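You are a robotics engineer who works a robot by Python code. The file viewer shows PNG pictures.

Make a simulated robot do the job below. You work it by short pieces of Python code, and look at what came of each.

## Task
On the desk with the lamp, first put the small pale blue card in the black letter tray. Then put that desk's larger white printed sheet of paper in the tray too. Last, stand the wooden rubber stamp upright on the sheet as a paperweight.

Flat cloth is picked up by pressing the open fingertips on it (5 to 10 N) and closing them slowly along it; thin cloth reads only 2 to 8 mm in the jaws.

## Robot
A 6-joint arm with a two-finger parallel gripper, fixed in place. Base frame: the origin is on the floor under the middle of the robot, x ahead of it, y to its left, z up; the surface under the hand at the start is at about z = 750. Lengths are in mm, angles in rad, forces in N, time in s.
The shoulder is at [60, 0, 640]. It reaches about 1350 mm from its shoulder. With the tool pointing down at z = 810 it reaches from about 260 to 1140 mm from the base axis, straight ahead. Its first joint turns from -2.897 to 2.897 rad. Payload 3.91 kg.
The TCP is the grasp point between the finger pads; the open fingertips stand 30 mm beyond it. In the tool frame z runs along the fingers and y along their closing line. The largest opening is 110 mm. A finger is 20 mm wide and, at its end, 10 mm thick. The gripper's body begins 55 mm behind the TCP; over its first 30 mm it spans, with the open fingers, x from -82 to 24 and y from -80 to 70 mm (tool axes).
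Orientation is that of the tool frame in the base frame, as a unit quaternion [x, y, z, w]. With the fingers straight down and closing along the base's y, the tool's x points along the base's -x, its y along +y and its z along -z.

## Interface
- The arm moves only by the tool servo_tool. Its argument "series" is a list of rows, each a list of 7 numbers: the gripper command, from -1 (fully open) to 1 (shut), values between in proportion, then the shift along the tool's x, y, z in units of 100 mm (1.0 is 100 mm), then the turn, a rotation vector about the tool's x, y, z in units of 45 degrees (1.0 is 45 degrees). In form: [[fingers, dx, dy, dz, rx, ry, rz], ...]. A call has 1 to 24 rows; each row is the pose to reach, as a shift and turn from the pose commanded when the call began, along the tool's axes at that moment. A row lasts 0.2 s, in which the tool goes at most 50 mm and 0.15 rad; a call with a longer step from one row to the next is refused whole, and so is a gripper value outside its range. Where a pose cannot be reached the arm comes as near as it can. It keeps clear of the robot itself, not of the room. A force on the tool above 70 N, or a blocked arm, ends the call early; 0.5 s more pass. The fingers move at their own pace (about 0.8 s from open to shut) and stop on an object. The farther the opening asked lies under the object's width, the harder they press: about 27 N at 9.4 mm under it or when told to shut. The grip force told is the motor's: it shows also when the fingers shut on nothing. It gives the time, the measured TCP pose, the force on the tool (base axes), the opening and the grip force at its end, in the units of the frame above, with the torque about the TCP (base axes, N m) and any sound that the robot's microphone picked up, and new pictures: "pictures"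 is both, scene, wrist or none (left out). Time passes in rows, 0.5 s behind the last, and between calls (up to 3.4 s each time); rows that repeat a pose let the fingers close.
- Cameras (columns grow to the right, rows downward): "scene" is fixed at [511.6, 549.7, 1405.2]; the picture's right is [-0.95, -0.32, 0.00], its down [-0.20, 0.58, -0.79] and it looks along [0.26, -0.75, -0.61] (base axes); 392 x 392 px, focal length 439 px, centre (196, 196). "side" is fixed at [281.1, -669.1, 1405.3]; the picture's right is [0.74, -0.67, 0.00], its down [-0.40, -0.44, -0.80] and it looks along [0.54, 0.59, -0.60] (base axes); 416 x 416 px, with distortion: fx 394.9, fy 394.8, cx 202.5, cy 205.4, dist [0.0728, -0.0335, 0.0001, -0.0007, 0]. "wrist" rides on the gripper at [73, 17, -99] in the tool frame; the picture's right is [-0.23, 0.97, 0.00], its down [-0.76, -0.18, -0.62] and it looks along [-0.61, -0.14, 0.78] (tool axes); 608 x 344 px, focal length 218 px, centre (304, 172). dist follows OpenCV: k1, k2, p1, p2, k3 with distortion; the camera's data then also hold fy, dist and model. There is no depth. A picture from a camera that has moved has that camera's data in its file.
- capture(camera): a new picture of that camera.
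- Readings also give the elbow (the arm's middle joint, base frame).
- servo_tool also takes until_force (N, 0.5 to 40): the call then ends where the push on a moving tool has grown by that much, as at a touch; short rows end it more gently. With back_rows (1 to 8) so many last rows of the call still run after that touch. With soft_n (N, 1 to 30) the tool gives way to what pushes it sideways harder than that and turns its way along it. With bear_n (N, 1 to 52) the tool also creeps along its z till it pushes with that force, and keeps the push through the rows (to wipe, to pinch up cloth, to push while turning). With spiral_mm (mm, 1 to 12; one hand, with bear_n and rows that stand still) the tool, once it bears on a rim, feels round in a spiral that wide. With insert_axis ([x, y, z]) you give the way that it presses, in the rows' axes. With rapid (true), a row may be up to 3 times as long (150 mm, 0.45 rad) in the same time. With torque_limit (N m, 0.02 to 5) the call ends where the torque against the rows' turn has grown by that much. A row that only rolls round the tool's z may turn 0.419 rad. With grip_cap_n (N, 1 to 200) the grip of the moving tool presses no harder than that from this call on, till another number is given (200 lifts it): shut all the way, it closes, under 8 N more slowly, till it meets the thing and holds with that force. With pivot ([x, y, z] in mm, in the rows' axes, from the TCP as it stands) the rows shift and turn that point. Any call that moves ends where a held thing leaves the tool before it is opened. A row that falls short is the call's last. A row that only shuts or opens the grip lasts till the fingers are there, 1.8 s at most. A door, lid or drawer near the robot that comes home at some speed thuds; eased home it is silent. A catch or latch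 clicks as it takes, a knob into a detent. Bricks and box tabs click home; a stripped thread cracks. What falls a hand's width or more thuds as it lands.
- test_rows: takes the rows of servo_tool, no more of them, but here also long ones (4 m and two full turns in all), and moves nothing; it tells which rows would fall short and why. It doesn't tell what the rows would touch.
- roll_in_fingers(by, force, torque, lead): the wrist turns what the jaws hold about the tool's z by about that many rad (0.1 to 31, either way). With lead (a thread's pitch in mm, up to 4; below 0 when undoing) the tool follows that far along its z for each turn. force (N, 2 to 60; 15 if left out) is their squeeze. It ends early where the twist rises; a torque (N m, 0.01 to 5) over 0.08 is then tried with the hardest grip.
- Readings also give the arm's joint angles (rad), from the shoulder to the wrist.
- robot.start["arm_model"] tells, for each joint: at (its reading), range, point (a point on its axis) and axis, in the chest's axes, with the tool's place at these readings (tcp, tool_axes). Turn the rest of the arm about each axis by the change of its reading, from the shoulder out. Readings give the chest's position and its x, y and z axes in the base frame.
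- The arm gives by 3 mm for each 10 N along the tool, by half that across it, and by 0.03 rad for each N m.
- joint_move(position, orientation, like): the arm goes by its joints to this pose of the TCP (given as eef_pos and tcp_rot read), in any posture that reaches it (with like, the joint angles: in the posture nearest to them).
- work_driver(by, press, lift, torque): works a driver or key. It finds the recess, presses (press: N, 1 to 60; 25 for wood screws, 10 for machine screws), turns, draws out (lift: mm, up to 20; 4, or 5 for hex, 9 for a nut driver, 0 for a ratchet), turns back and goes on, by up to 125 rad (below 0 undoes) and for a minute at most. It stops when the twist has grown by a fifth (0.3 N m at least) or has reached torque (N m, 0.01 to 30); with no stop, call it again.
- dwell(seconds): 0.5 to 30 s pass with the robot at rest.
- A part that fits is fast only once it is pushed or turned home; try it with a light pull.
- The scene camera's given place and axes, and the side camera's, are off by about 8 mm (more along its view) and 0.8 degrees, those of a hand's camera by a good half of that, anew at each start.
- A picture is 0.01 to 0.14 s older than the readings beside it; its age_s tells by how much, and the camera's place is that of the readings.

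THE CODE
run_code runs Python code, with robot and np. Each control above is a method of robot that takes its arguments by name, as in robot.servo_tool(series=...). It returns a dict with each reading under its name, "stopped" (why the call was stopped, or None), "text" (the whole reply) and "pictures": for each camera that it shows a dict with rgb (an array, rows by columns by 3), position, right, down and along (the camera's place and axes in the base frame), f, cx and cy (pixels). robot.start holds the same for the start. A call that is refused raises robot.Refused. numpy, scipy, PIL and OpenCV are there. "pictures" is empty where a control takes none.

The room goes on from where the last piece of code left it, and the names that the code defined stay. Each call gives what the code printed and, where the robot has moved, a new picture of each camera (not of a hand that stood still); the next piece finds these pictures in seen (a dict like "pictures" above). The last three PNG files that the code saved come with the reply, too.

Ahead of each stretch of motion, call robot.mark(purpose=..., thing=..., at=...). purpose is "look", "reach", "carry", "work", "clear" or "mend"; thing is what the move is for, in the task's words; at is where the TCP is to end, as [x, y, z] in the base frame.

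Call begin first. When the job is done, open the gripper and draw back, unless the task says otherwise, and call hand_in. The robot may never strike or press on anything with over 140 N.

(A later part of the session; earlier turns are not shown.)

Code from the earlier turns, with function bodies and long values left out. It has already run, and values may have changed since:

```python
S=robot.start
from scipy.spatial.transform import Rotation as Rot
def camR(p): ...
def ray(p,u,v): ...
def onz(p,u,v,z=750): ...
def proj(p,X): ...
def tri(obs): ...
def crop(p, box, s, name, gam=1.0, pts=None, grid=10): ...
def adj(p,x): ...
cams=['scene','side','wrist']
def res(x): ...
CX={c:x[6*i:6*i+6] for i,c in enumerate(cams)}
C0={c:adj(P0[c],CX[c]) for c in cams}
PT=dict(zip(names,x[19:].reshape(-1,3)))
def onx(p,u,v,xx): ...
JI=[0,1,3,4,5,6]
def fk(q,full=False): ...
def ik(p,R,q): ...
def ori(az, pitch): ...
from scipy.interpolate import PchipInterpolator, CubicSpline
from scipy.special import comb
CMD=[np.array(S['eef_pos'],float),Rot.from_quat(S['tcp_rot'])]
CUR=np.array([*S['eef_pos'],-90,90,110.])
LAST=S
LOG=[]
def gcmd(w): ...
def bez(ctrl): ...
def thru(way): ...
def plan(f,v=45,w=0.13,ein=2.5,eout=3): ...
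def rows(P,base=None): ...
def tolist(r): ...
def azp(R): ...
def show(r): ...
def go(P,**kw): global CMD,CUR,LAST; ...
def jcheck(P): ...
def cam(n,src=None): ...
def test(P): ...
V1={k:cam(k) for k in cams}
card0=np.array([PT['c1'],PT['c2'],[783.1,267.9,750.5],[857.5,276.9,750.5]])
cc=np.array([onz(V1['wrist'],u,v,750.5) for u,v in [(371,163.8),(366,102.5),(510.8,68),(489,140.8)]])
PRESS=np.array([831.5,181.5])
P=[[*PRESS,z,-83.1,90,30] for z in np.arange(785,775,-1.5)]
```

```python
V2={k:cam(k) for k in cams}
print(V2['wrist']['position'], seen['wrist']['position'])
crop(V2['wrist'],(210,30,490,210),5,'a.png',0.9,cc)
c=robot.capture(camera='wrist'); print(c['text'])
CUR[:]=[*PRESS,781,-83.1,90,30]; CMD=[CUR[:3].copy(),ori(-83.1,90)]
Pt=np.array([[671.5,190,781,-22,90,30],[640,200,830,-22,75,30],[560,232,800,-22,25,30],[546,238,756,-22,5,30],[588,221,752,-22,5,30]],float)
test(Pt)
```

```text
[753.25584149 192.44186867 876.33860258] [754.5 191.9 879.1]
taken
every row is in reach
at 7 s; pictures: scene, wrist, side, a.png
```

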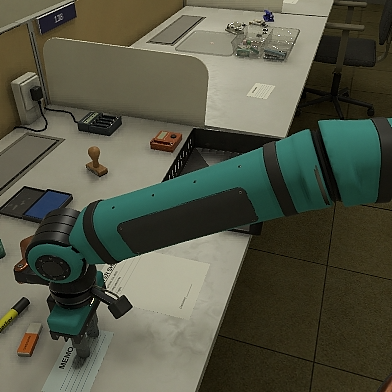

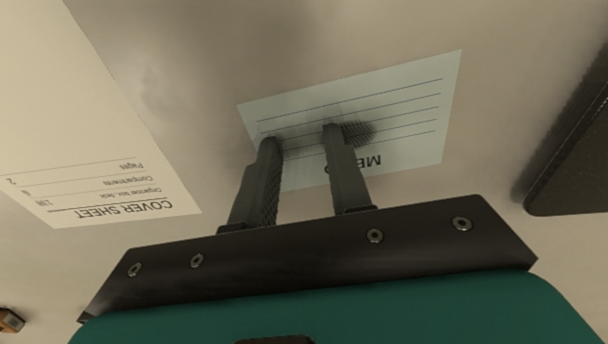

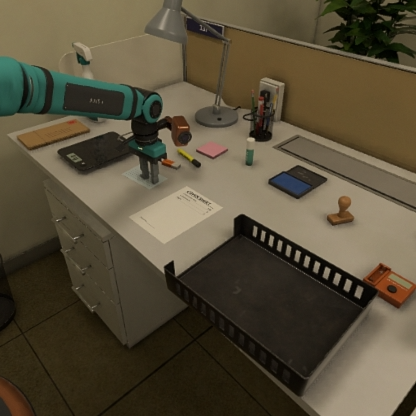

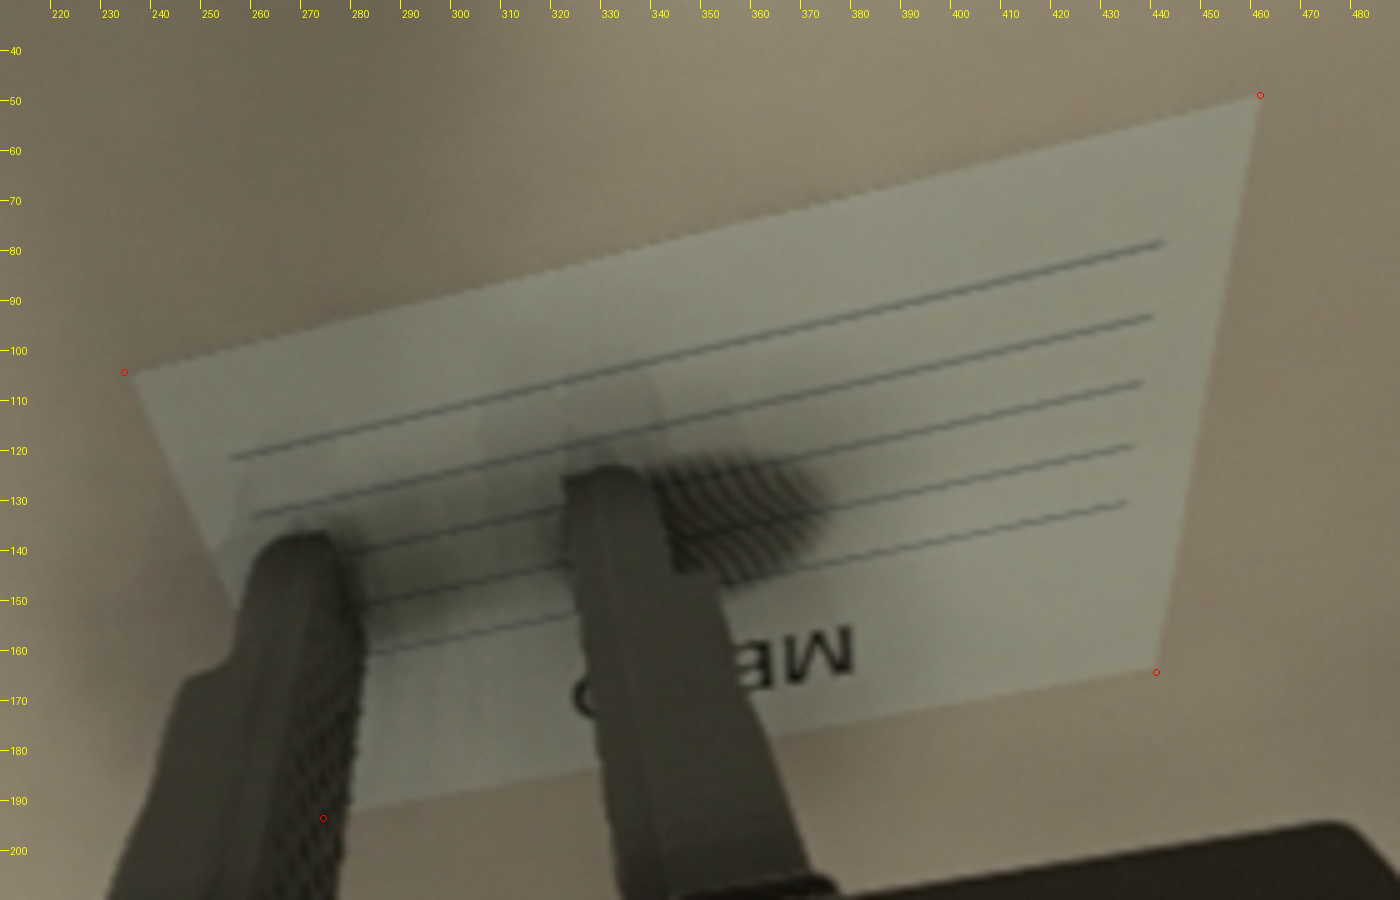

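```python
END=np.array([670,188,781,-22,90,30.])
P=plan(bez([CUR,END]),v=12,w=0.08,ein=3,eout=3)
P=np.r_[[CUR,CUR],P]; print(len(P))
robot.mark(purpose='work',thing='small pale blue card',at=[670.,188.,781.])
r=go(P,bear_n=4.5)
```

```text
19
t 11.4 stop None pos [669.8, 189.7, 779.9] az/pitch/roll [-22.3  89.8  -0. ] F [0.8, -1.0, 4.7] T [0.01, 0.04, -0.02] w 29.7 gf 0.1 q [-0.302, 0.154, 0.0, 1.932, -0.002, 1.051, -0.881]
["joints allow a turn about the tool's z of: [3.84, -2.094]"]
at 11 s; pictures: scene, wrist, side
```

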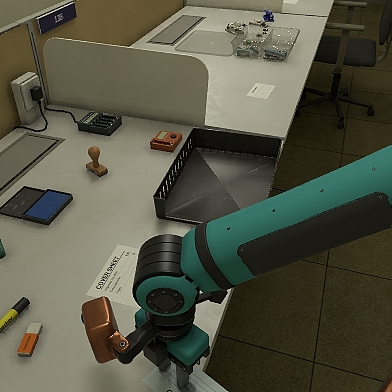

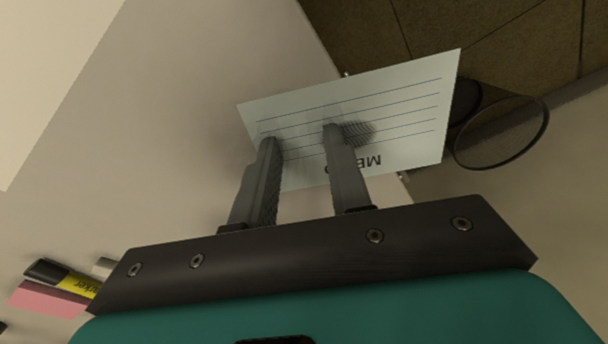

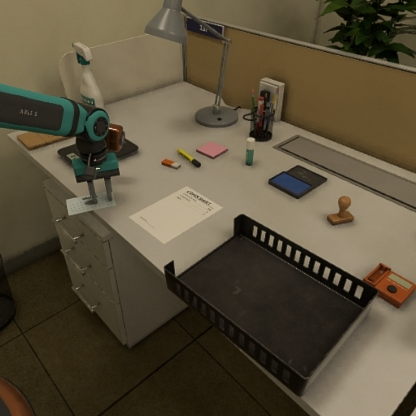

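```python
V3={k:cam(k) for k in cams}
crop(V3['wrist'],(210,0,490,210),5,'a.png',0.8)
crop(V3['side'],(40,160,150,240),10,'b.png',0.8)
print([onz(V3['wrist'],u,v,750.5).round(1) for u,v in [(236.5,104.5),(461,48),(441,163)]])
```

```text
[array([685.5, 146.1, 750.5]), array([569.6, 192.4, 750.5]), array([597.2, 262.4, 750.5])]
at 11 s; pictures: a.png, b.png
```

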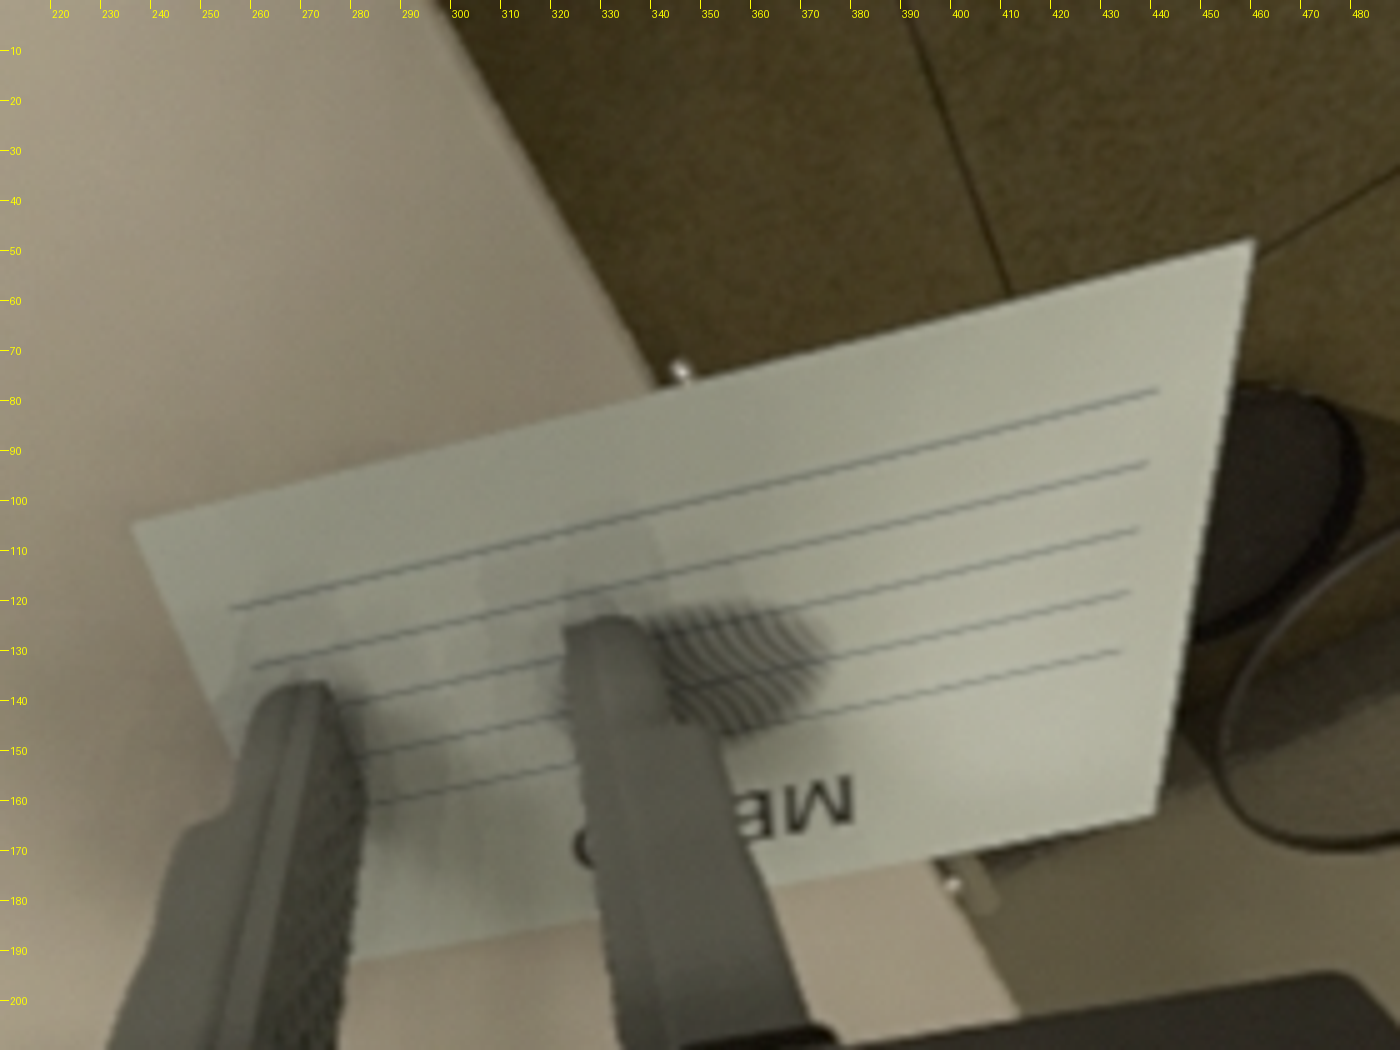

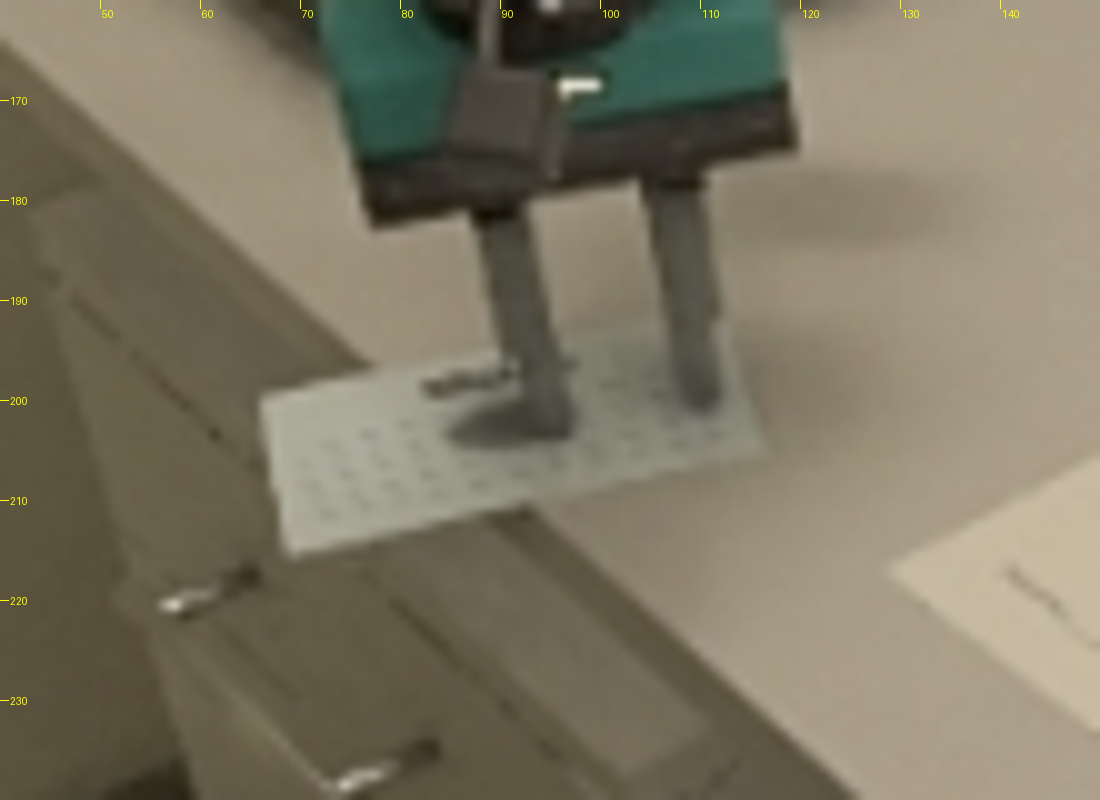

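```python
print([onz(V3['wrist'],u,v,750).round(1) for u,v in [(297,0),(341,77),(396,172),(414,203)]])
def sync():
    # after bear_n the commanded height is not known: take it from the force
    global CMD
    CUR[2]=LAST['eef_pos'][2]-0.3*LAST['force'][2]; CMD=[CUR[:3].copy(),ori(CUR[3],CUR[4])]
sync(); print(CUR)
NE=np.array([583.4,227.4]); AZ=-22; ax=np.array([np.cos(np.radians(AZ)),np.sin(np.radians(AZ))])
def W(s,z,p,w): return [*(NE+s*ax),z,AZ,p,w]
def handpts(q):
    w=q[5]/2; L=[[x,sy*y,z] for x in(-10,10) for sy in(-1,1) for y,z in((w,30),(w+10,30),(w+15,5),(w+15,-55))]
    L+=[[x,y,z] for x in(-24,24) for y in(-70,70) for z in(-55,-100)]+[[-85,y,z] for y in(-85,0) for z in(-70,-150)]+[[95,y,z] for y in (0,40) for z in(-90,-125)]
    return ori(q[3],q[4]).apply(L)+q[:3]
f=thru([CUR,[*CUR[:2],795,AZ,89,30],W(45,822,66,32),W(-25,803,28,34),W(-46,770,8,34),W(-44,755.5,2,34)])
P=plan(f,v=35,w=0.115,ein=3,eout=4)
for q in P:
    h=handpts(q); s=(h[:,:2]-NE)@ax; m=(s>-3)|(h[:,0]>622)
    print(q.round(0), round(h[m,2].min()-750) if m.any() else None)
J=jcheck(P); test(P)
```

```text
[array([626.6, 127.7, 750. ]), array([626.8, 169. , 750. ]), array([626.7, 252. , 750. ]), array([626.7, 293.1, 750. ])]
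[670.   188.   778.49 -22.    90.    30.  ]
[670. 188. 788. -22.  90.  30.] 8
[668. 189. 803. -22.  87.  30.] 22
[657. 195. 813. -22.  81.  31.] 29
[643. 202. 819. -22.  75.  31.] 33
[629. 209. 822. -22.  68.  32.] 34
[617. 214. 822. -22.  62.  32.] 33
[605. 219. 820. -22.  55.  33.] 30
[593. 224. 817. -22.  49.  33.] 27
[581. 229. 814. -22.  42.  34.] 24
[571. 233. 809. -22.  36.  34.] 28
[562. 236. 804. -22.  29.  34.] 54
[554. 239. 797. -22.  23.  34.] 51
[546. 243. 787. -22.  16.  34.] None
[541. 244. 775. -22.  11.  34.] None
[541. 245. 766. -22.   6.  34.] None
[542. 244. 759. -22.   3.  34.] None
[543. 244. 756. -22.   2.  34.] None
n 17 qmin [-0.83 -0.08  1.93 -1.87  0.76 -0.89] qmax [-0.3   0.15  2.5  -0.    1.37  1.1 ] maxstep [0.05 0.05 0.05 0.19 0.11 0.2 ]
every row is in reach
at 11 s; pictures: scene, wrist, side
```

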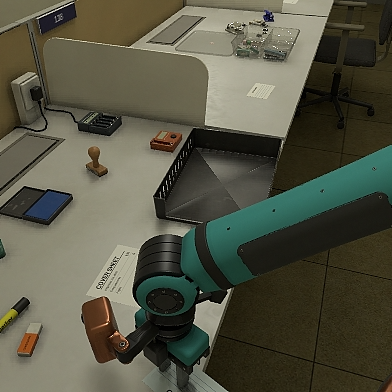

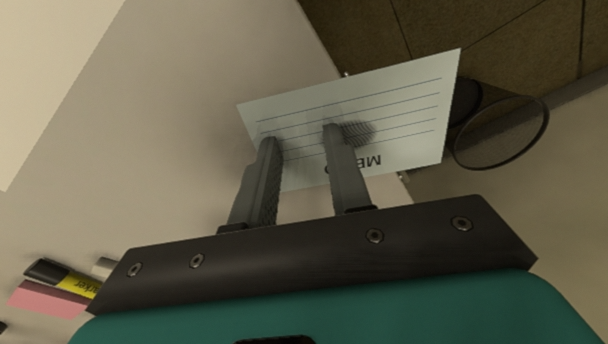

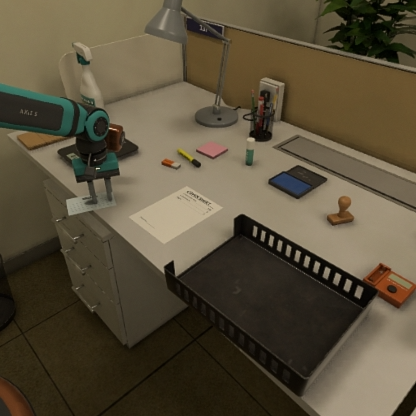

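```python
f=thru([CUR,[*CUR[:2],795,AZ,89,30],W(45,822,66,32),W(-28,803,28,34),W(-50,770,8,34),W(-46,755.5,2,34)])
P=plan(f,v=30,w=0.10,ein=3,eout=4); print(len(P))
robot.mark(purpose='reach',thing='small pale blue card',at=[588.,225.5,754.])
r=go(P)
```

```text
19
t 15.6 stop None pos [540.6, 246.2, 756.8] az/pitch/roll [-21.8   2.    0.1] F [-0.3, -0.4, -0.7] T [0.01, 0.01, 0.01] w 34.3 gf 0.1 q [-0.84, 0.136, 0.0, 2.499, -1.866, 1.374, 1.087]
["joints allow a turn about the tool's z of: [1.92, -4.014]"]
at 16 s; pictures: scene, wrist, side
```

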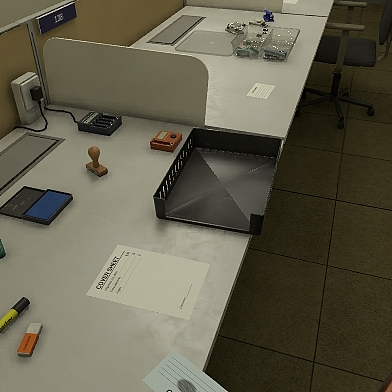

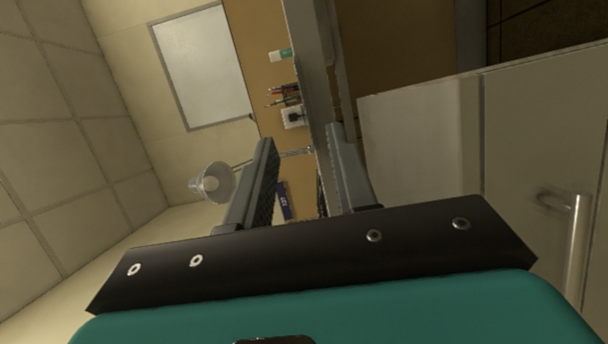

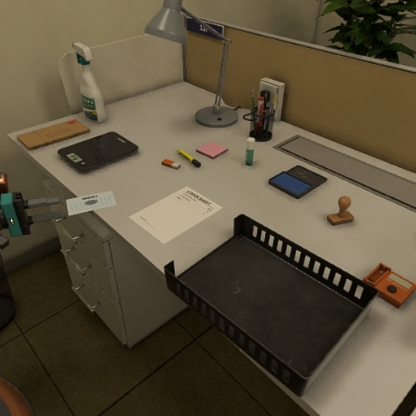

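```python
V4={k:cam(k) for k in cams}
cd=np.array([[685.5,146.1,750.5],[569.6,192.4,750.5],[597.2,262.4,750.5],[713.1,216.1,750.5],[583.4,227.4,750.5]])
crop(V4['wrist'],(230,0,400,230),5,'a.png',0.6,cd)
crop(V4['side'],(0,165,130,245),10,'b.png',0.8,cd)
```

```text
at 16 s; pictures: a.png, b.png
```

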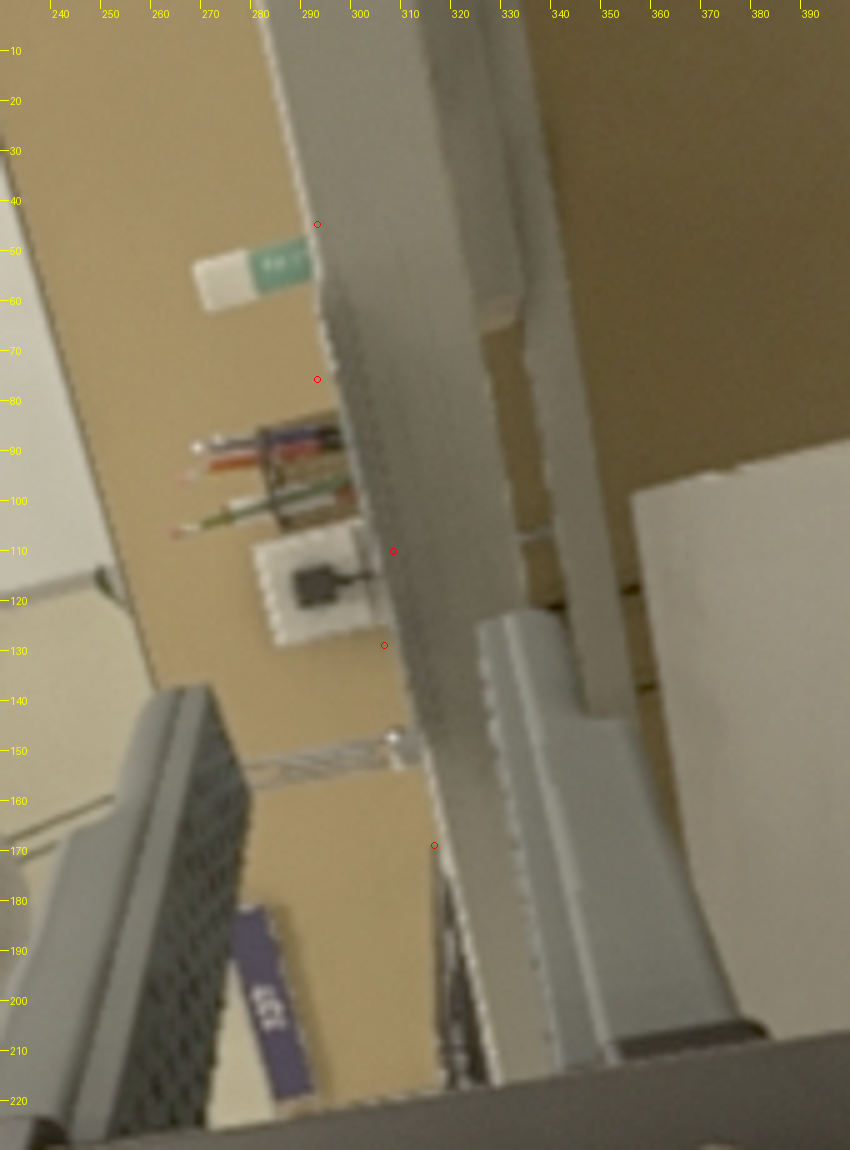

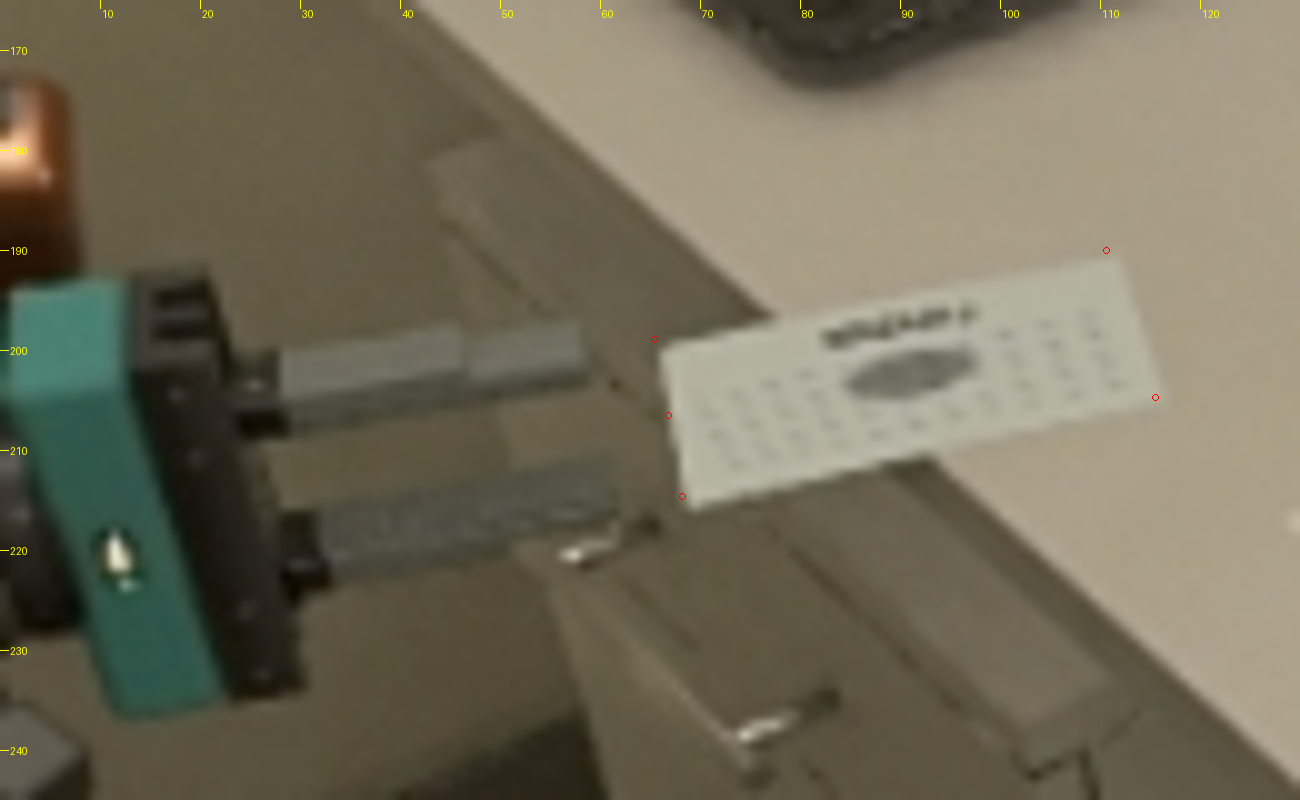

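```python
P=plan(bez([CUR,W(-20,753.5,2,32),W(4,752.3,2,26)]),v=14,ein=2,eout=3)
P=np.r_[P,[W(4,752.3,2,14),W(4,752.3,2,6),W(4,752.3,2,0),W(4,752.3,2,0)]]
print(len(P))
robot.mark(purpose='reach',thing='small pale blue card',at=[587.,226.,753.])
r=go(P)
```

```text
10
t 18.0 stop None pos [587.7, 226.7, 753.0] az/pitch/roll [-21.8   1.9   0.4] F [-0.4, 0.1, 0.3] T [0.02, -0.01, 0.02] w 1.7 gf 27.0 q [-0.735, 0.169, 0.0, 2.466, -1.962, 1.328, 1.103]
['mean force: [0.1, -0.31, -0.01]', "joints allow a turn about the tool's z of: [1.92, -4.014]"]
at 18 s; pictures: scene, wrist, side
```

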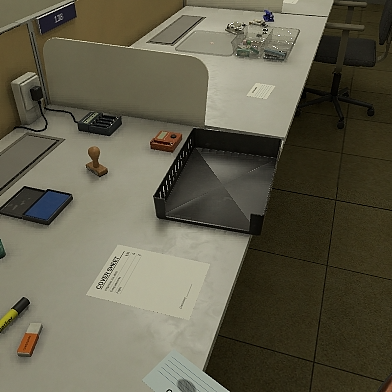

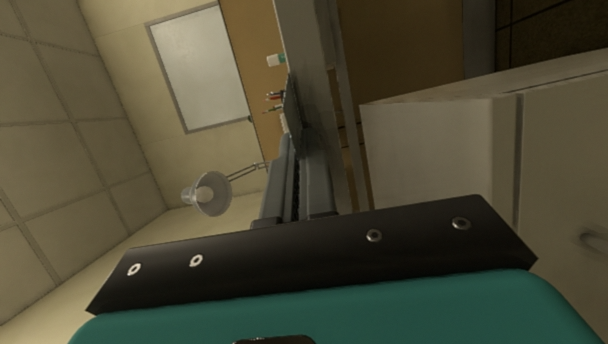

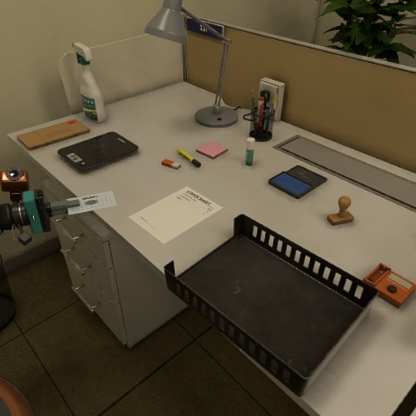

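```python
V5={k:cam(k) for k in cams}
crop(V5['wrist'],(240,40,360,230),6,'a.png',0.6,cd)
crop(V5['side'],(0,165,130,245),10,'b.png',0.8,cd)
TC=np.mean([PT[k] for k in('t1','t2','t3','t4')],0); print(TC)
print('floor',tri([(C0['side'],240.5,234.5),(C0['wrist'],388,144)]),tri([(C0['side'],363,308.5),(C0['wrist'],258,175.5),(C0['scene'],195.5,147.5)]))
print('lip',[onz(C0['scene'],u,v,z).round(1) for u,v in[(166,216),(249,231)] for z in (755,760,765)])
crop(C0['scene'],(145,190,275,245),10,'c.png',0.7)
```

```text
[ 737.97415395 -344.50851399  814.82903949]
floor (array([ 848.46736739, -171.85013435,  751.90895778]), [array([-0.1,  0. ]), array([-0. ,  0.1])]) (array([ 862.08779016, -496.53194023,  759.02517056]), [array([1.2, 0.6]), array([ 1.4, -0.4]), array([ 0.4, -0.5])])
lip [array([ 829.3, -181.3,  755. ]), array([ 826.8, -175.7,  760. ]), array([ 824.3, -170.1,  765. ]), array([ 632.9, -191.7,  755. ]), array([ 631.9, -186. ,  760. ]), array([ 631. , -180.4,  765. ])]
at 18 s; pictures: a.png, b.png, c.png
```

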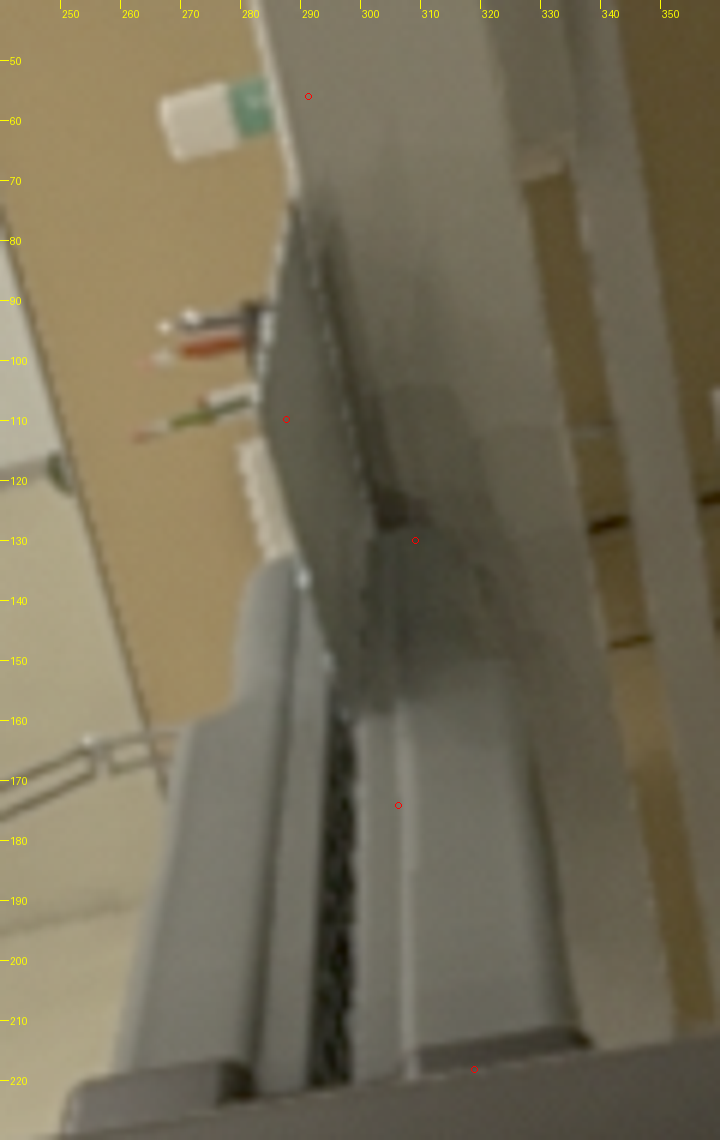

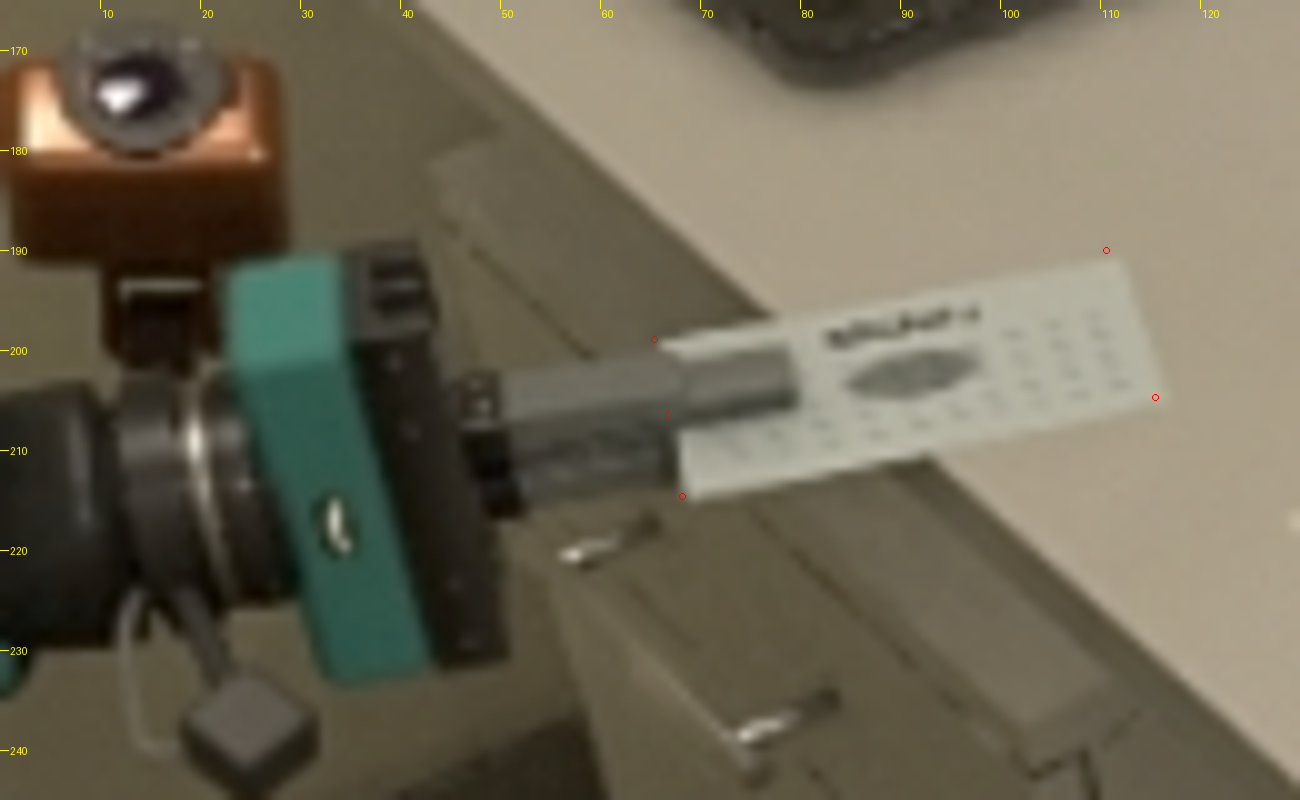

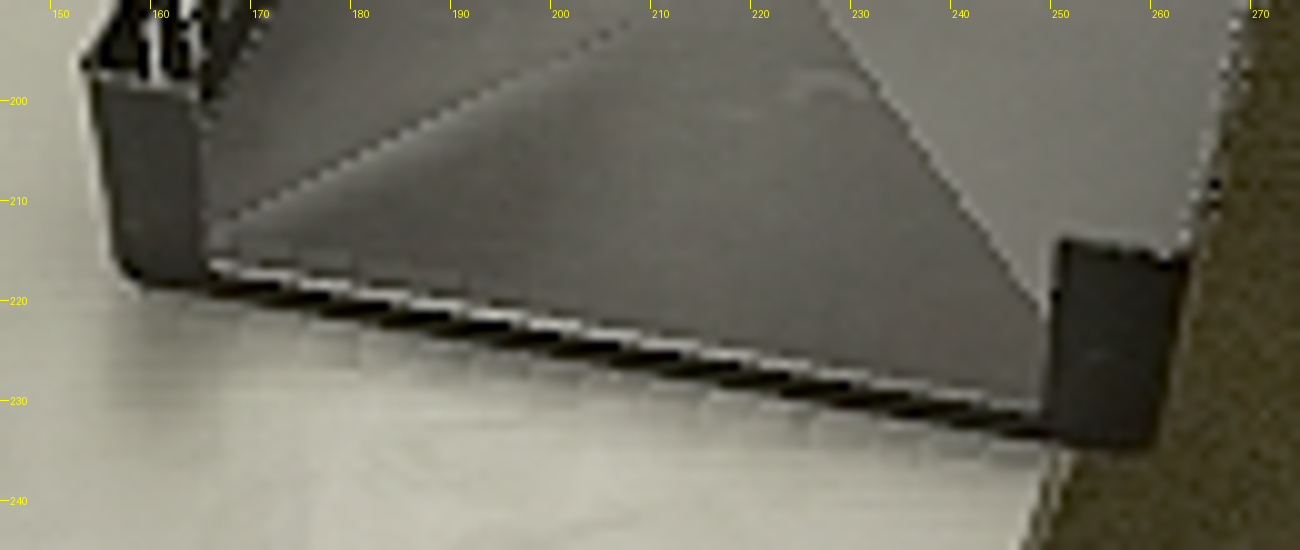

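```python
TAZ=-86.5; tax=np.array([np.cos(np.radians(TAZ)),np.sin(np.radians(TAZ))])
def TW(s,z,p,w): return [*(TC[:2]+s*tax),z,TAZ,p,w]   # s: along the tray from its middle, toward its back wall
f=thru([CUR,[586,226,790,-22.5,4,0],[608,170,875,-36,16,0],[700,-90,925,-70,38,0],TW(-65,903,45,0),TW(-25,858,45,0)])
P=plan(f,v=42,w=0.11,ein=4,eout=4)
for q in P:
    h=handpts(q); m=h[:,0]>615
    c=ori(q[3],q[4]).apply([[38,0,120.5],[-38,0,120.5]])+q[:3]
    print(q.round(0), round(h[m,2].min()-750) if m.any() else None, c.round(0).tolist())
J=jcheck(P); test(P)
robot.mark(purpose='carry',thing='small pale blue card',at=[float(a) for a in TW(-25,844,45,0)[:3]])
if len(P)<=24: r=go(P)
```

```text
[587. 226. 761. -22.   2.   0.] 0 [[684.0, 146.0, 756.0], [712.0, 216.0, 756.0]]
[586. 226. 780. -22.   3.   0.] 18 [[683.0, 145.0, 773.0], [712.0, 216.0, 773.0]]
[587. 223. 807. -23.   6.   0.] 44 [[682.0, 141.0, 795.0], [712.0, 211.0, 795.0]]
[593. 209. 837. -27.   9.   0.] 72 [[681.0, 120.0, 818.0], [716.0, 188.0, 818.0]]
[601. 188. 861. -32.  13.   0.] 95 [[680.0, 94.0, 834.0], [721.0, 158.0, 834.0]]
[610. 164. 878. -37.  17.   0.] 109 [[679.0, 65.0, 843.0], [725.0, 125.0, 843.0]]
[622. 135. 889. -42.  20.   0.] 120 [[680.0, 32.0, 847.0], [731.0, 88.0, 847.0]]
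[635. 102. 900. -47.  24.   0.] 128 [[682.0, -5.0, 851.0], [738.0, 47.0, 851.0]]
[649.  65. 908. -52.  27.   0.] 122 [[685.0, -43.0, 853.0], [745.0, 4.0, 853.0]]
[664.  27. 915. -57.  31.   0.] 133 [[689.0, -81.0, 854.0], [752.0, -39.0, 854.0]]
[677. -12. 921. -61.  33.   0.] 142 [[692.0, -118.0, 854.0], [759.0, -82.0, 854.0]]
[689. -51. 924. -66.  36.   0.] 148 [[695.0, -155.0, 853.0], [764.0, -124.0, 853.0]]
[700. -90. 925. -70.  38.   0.] 149 [[697.0, -192.0, 851.0], [768.0, -166.0, 851.0]]
[ 709. -130.  924.  -74.   40.    0.] 147 [[697.0, -229.0, 847.0], [771.0, -209.0, 847.0]]
[ 717. -170.  921.  -79.   42.    0.] 144 [[698.0, -266.0, 841.0], [772.0, -251.0, 841.0]]
[ 725. -211.  917.  -83.   43.    0.] 139 [[698.0, -302.0, 834.0], [774.0, -292.0, 834.0]]
[ 731. -251.  910.  -86.   45.    0.] 132 [[700.0, -339.0, 825.0], [775.0, -333.0, 825.0]]
[ 734. -286.  900.  -86.   45.    0.] 122 [[702.0, -373.0, 815.0], [778.0, -368.0, 815.0]]
[ 736. -304.  881.  -86.   45.    0.] 103 [[703.0, -392.0, 796.0], [779.0, -387.0, 796.0]]
[ 736. -315.  866.  -86.   45.    0.] 87 [[704.0, -402.0, 780.0], [779.0, -397.0, 780.0]]
[ 736. -320.  858.  -86.   45.    0.] 80 [[704.0, -407.0, 773.0], [780.0, -402.0, 773.0]]
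n 21 qmin [-0.73 -0.05  1.78 -1.95  1.03  0.11] qmax [ 0.25  0.22  2.47 -0.87  1.31  1.09] maxstep [0.08 0.05 0.05 0.12 0.05 0.13]
every row is in reach
t 23.5 stop None pos [737.0, -316.8, 858.4] az/pitch/roll [-86.5  45.   -0. ] F [0.0, 0.6, -0.4] T [-0.06, 0.05, 0.03] w 1.7 gf 27.1 q [0.255, 0.22, 0.0, 1.81, -0.899, 1.033, 0.138]
["joints allow a turn about the tool's z of: [2.793, -3.142]"]
at 24 s; pictures: scene, wrist, side
```

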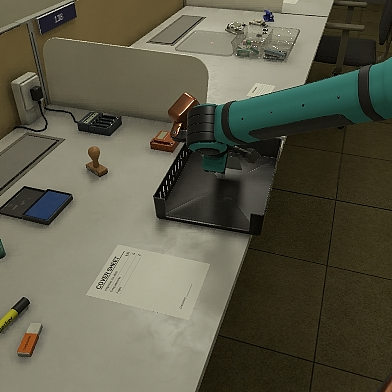

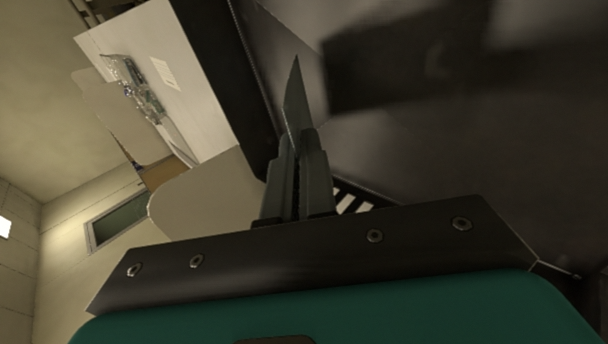

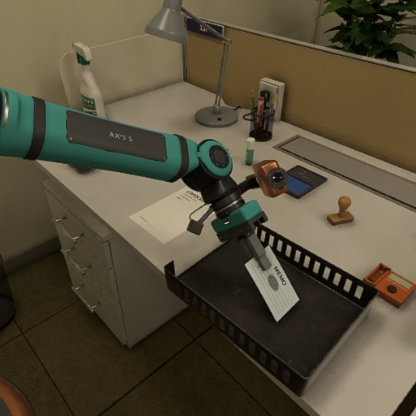

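```python
V6={k:cam(k) for k in cams}
Tn=np.array(LAST['eef_pos']); Rn=Rot.from_quat(LAST['tcp_rot'])
cp=Rn.apply([[38,0,120.5],[-38,0,120.5],[38,0,-4.5],[-38,0,-4.5]])+Tn; print(cp.round(1))
crop(V6['wrist'],(220,20,400,230),5,'a.png',0.6,cp)
crop(V6['side'],(210,210,340,340),8,'b.png',0.7,cp)
```

```text
[[ 704.3 -404.1  773.1]
 [ 780.2 -399.5  773.2]
 [ 698.9 -315.9  861.6]
 [ 774.7 -311.3  861.6]]
at 24 s; pictures: a.png, b.png
```

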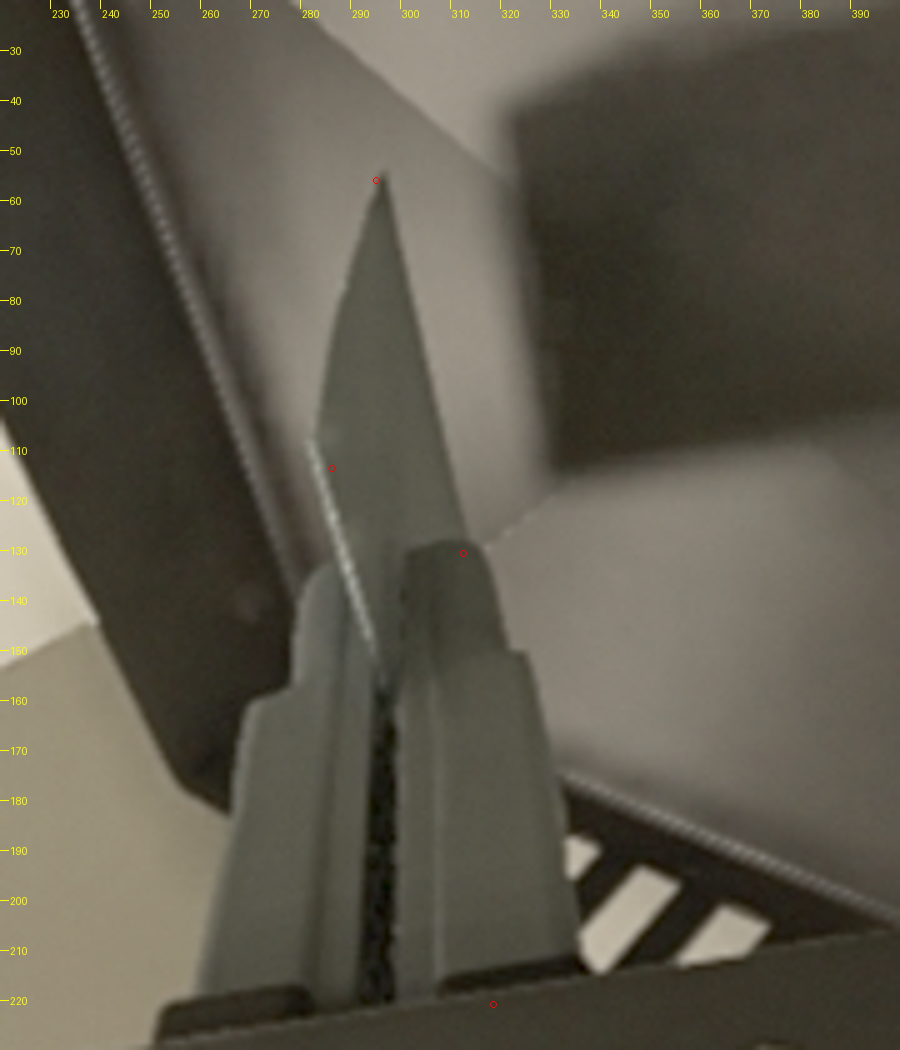

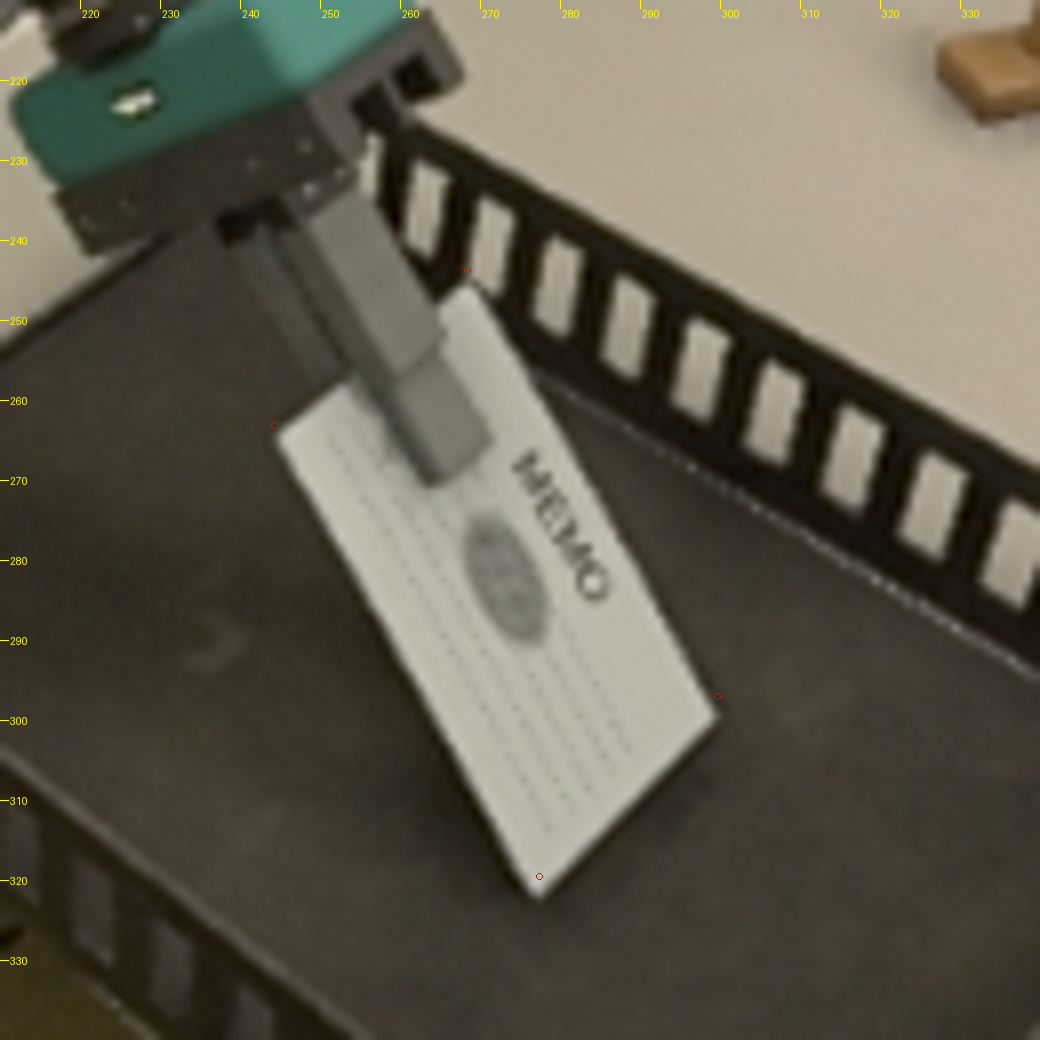

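```python
P=plan(bez([CUR,TW(-25,843,45,0)]),v=6,ein=1,eout=2)
robot.mark(purpose='carry',thing='small pale blue card',at=[float(a) for a in TW(-25,843,45,0)[:3]])
r=go(P)
def tipW(r_,ang,w,Fs=59,Fz=757,p=45):
    s=Fs-r_*np.cos(np.radians(ang)); z=Fz+r_*np.sin(np.radians(ang)); c,sn=np.cos(np.radians(p)),np.sin(np.radians(p))
    return TW(s-30*c+w/2*sn,z+30*sn+w/2*c,p,w)
o=CUR.copy(); o[5]=14
o2=CUR.copy(); o2[5]=22
f=thru([o2,tipW(100,28,26),tipW(111,15,28),tipW(126,8.5,28),tipW(150,8,28)])
P=np.r_[[o,o2],plan(f,v=13,ein=2,eout=2)]; print(P.round(0))
robot.mark(purpose='clear',thing='small pale blue card',at=[float(a) for a in P[-1,:3]])
r=go(P)
```

```text
t 24.7 stop None pos [736.5, -318.0, 844.7] az/pitch/roll [-86.5  45.   -0. ] F [1.3, -0.4, 0.2] T [-0.04, 0.0, 0.0] w 1.7 gf 27.3 q [0.253, 0.229, 0.0, 1.826, -0.911, 1.018, 0.162]
["joints allow a turn about the tool's z of: [2.793, -3.142]"]
[[ 736. -320.  843.  -86.   45.   14.]
 [ 736. -320.  843.  -86.   45.   22.]
 [ 736. -315.  841.  -86.   45.   23.]
 [ 736. -307.  837.  -86.   45.   25.]
 [ 735. -297.  829.  -86.   45.   27.]
 [ 735. -289.  821.  -86.   45.   28.]
 [ 734. -280.  813.  -86.   45.   28.]
 [ 733. -270.  807.  -86.   45.   28.]
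 [ 733. -258.  807.  -86.   45.   28.]
 [ 732. -248.  808.  -86.   45.   28.]
 [ 732. -244.  809.  -86.   45.   28.]]
t 27.9 stop None pos [732.1, -239.9, 809.2] az/pitch/roll [-86.5  45.2   0.2] F [0.9, 0.2, 0.8] T [0.0, 0.01, -0.01] w 27.8 gf 0.0 q [0.143, 0.227, 0.0, 1.901, -0.922, 1.052, 0.293]
["joints allow a turn about the tool's z of: [2.618, -3.316]"]
at 28 s; pictures: scene, wrist, side
```

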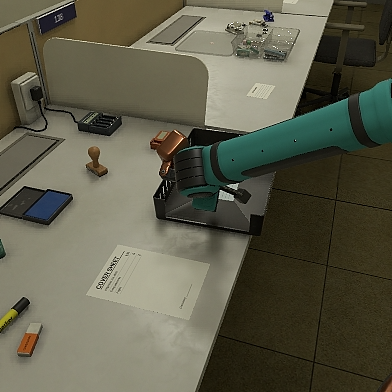

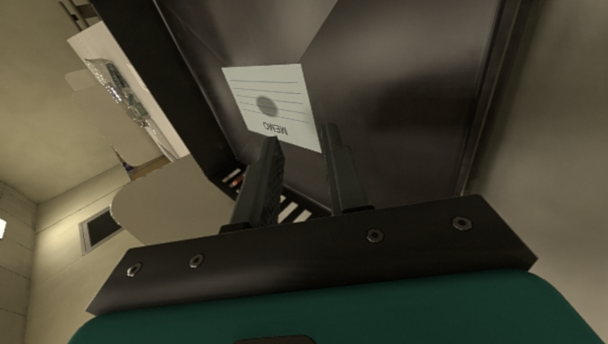

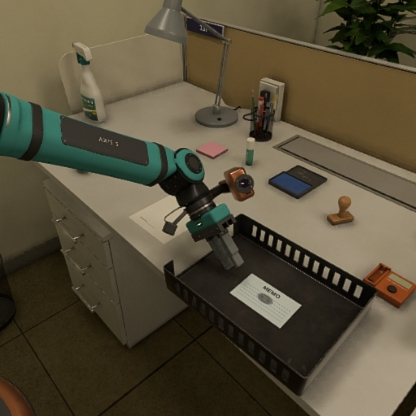

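```python
V7={k:cam(k) for k in cams}
for a,b in [((221.5,67.5),(279,327.5)),((300.5,64),(230.5,293.5)),((322,153),(252,273.5)),((248,129.5),(301.5,305.5))]:
    print(tri([(V7['wrist'],*a),(V7['side'],*b)]))
SC=np.array([788.0,8.5]); SAZ=2.3
f=thru([CUR,[738,-215,850,-80,54,32],[760,-115,880,-48,73,42],[784,-15,845,-8,88,50],[*SC,805,SAZ,90,50],[*SC,787,SAZ,90,50]])
P=plan(f,v=40,w=0.13,ein=2.5,eout=4)
def traygap(q):
    h=handpts(q); ty=np.array([-tax[1],tax[0]]); s=(h[:,:2]-TC[:2])@tax; t=(h[:,:2]-TC[:2])@ty; z=h[:,2]
    def bd(lo,hi):
        X=np.c_[s,t,z]; return np.linalg.norm(np.maximum(0,np.maximum(np.array(lo)-X,X-np.array(hi))),axis=1).min()
    return round(min(bd([-171,120,750],[171,126,816]),bd([-171,-126,750],[171,-120,816]),bd([165,-126,750],[171,126,816]),bd([-171,96,750],[-165,126,816]),bd([-171,-126,750],[-165,-96,816]))),round(z.min())
for q in P: print(q.round(0),traygap(q))
J=jcheck(P)
robot.mark(purpose='reach',thing='white printed sheet of paper',at=[*map(float,SC),780.5])
r=go(P)
r=go([[*SC,z,SAZ,90,50] for z in np.arange(785,775,-1.5)],until_force=2.5)
```

```text
(array([ 703.6347418 , -410.49430201,  755.16309844]), [array([-0. ,  0.4]), array([-0.1,  0.2])])
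(array([ 694.95015583, -288.17561256,  752.91201183]), [array([-0.2,  0.7]), array([-0.2,  0.1])])
(array([ 770.50566194, -280.74074834,  753.34852672]), [array([-0.1,  0.6]), array([-0.1,  0.2])])
(array([ 779.35378641, -407.42834423,  754.67342867]), [array([-0. ,  0.2]), array([-0.1,  0.1])])
[ 733. -238.  819.  -85.   47.   29.] (48, 781)
[ 736. -226.  838.  -83.   51.   31.] (73, 799)
[ 740. -207.  854.  -78.   56.   33.] (80, 815)
[ 744. -188.  864.  -72.   60.   35.] (72, 824)
[ 748. -169.  871.  -66.   64.   37.] (68, 831)
[ 752. -150.  876.  -60.   67.   39.] (62, 837)
[ 756. -132.  879.  -54.   70.   41.] (59, 841)
[ 760. -114.  880.  -48.   73.   42.] (62, 842)
[764. -97. 879. -41.  76.  44.] (68, 842)
[769. -80. 876. -35.  79.  46.] (75, 840)
[773. -64. 871. -28.  81.  47.] (86, 836)
[777. -48. 864. -22.  84.  49.] (101, 831)
[780. -32. 856. -15.  86.  50.] (118, 823)
[784. -16. 846.  -8.  88.  50.] (137, 814)
[786.  -2. 832.  -2.  89.  50.] (134, 801)
[788.   8. 812.   2.  90.  50.] (122, 782)
[788.   8. 795.   2.  90.  50.] (112, 765)
[788.   8. 787.   2.  90.  50.] (107, 757)
n 18 qmin [-0.01  0.14  1.69 -0.88  0.98 -1.61] qmax [0.15 0.29 1.89 0.   1.17 0.24] maxstep [0.02 0.02 0.03 0.12 0.03 0.15]
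t 32.6 stop None pos [790.1, 10.3, 789.0] az/pitch/roll [ 2.3 90.2  0.2] F [0.6, 0.0, -0.1] T [0.0, 0.0, 0.01] w 49.4 gf 0.1 q [-0.012, 0.288, 0.0, 1.735, -0.002, 1.117, -1.597]
["joints allow a turn about the tool's z of: [4.538, -1.396]"]
t 34.5 stop stopped in row 7: the force on the tool changed by as much as was asked; the commanded pose now lies on the row's line, as far along as the tool got pos [789.0, 9.4, 780.9] az/pitch/roll [ 2.3 90.1  0.1] F [0.5, 0.4, 0.8] T [0.03, -0.03, 0.03] w 49.4 gf 0.0 q [-0.014, 0.293, 0.0, 1.744, -0.002, 1.103, -1.597]
["joints allow a turn about the tool's z of: [4.538, -1.396]", "stopped in row 7: the force on the tool changed by as much as was asked; the commanded pose now lies on the row's line, as far along as the tool got"]
at 34 s; pictures: scene, wrist, side
```

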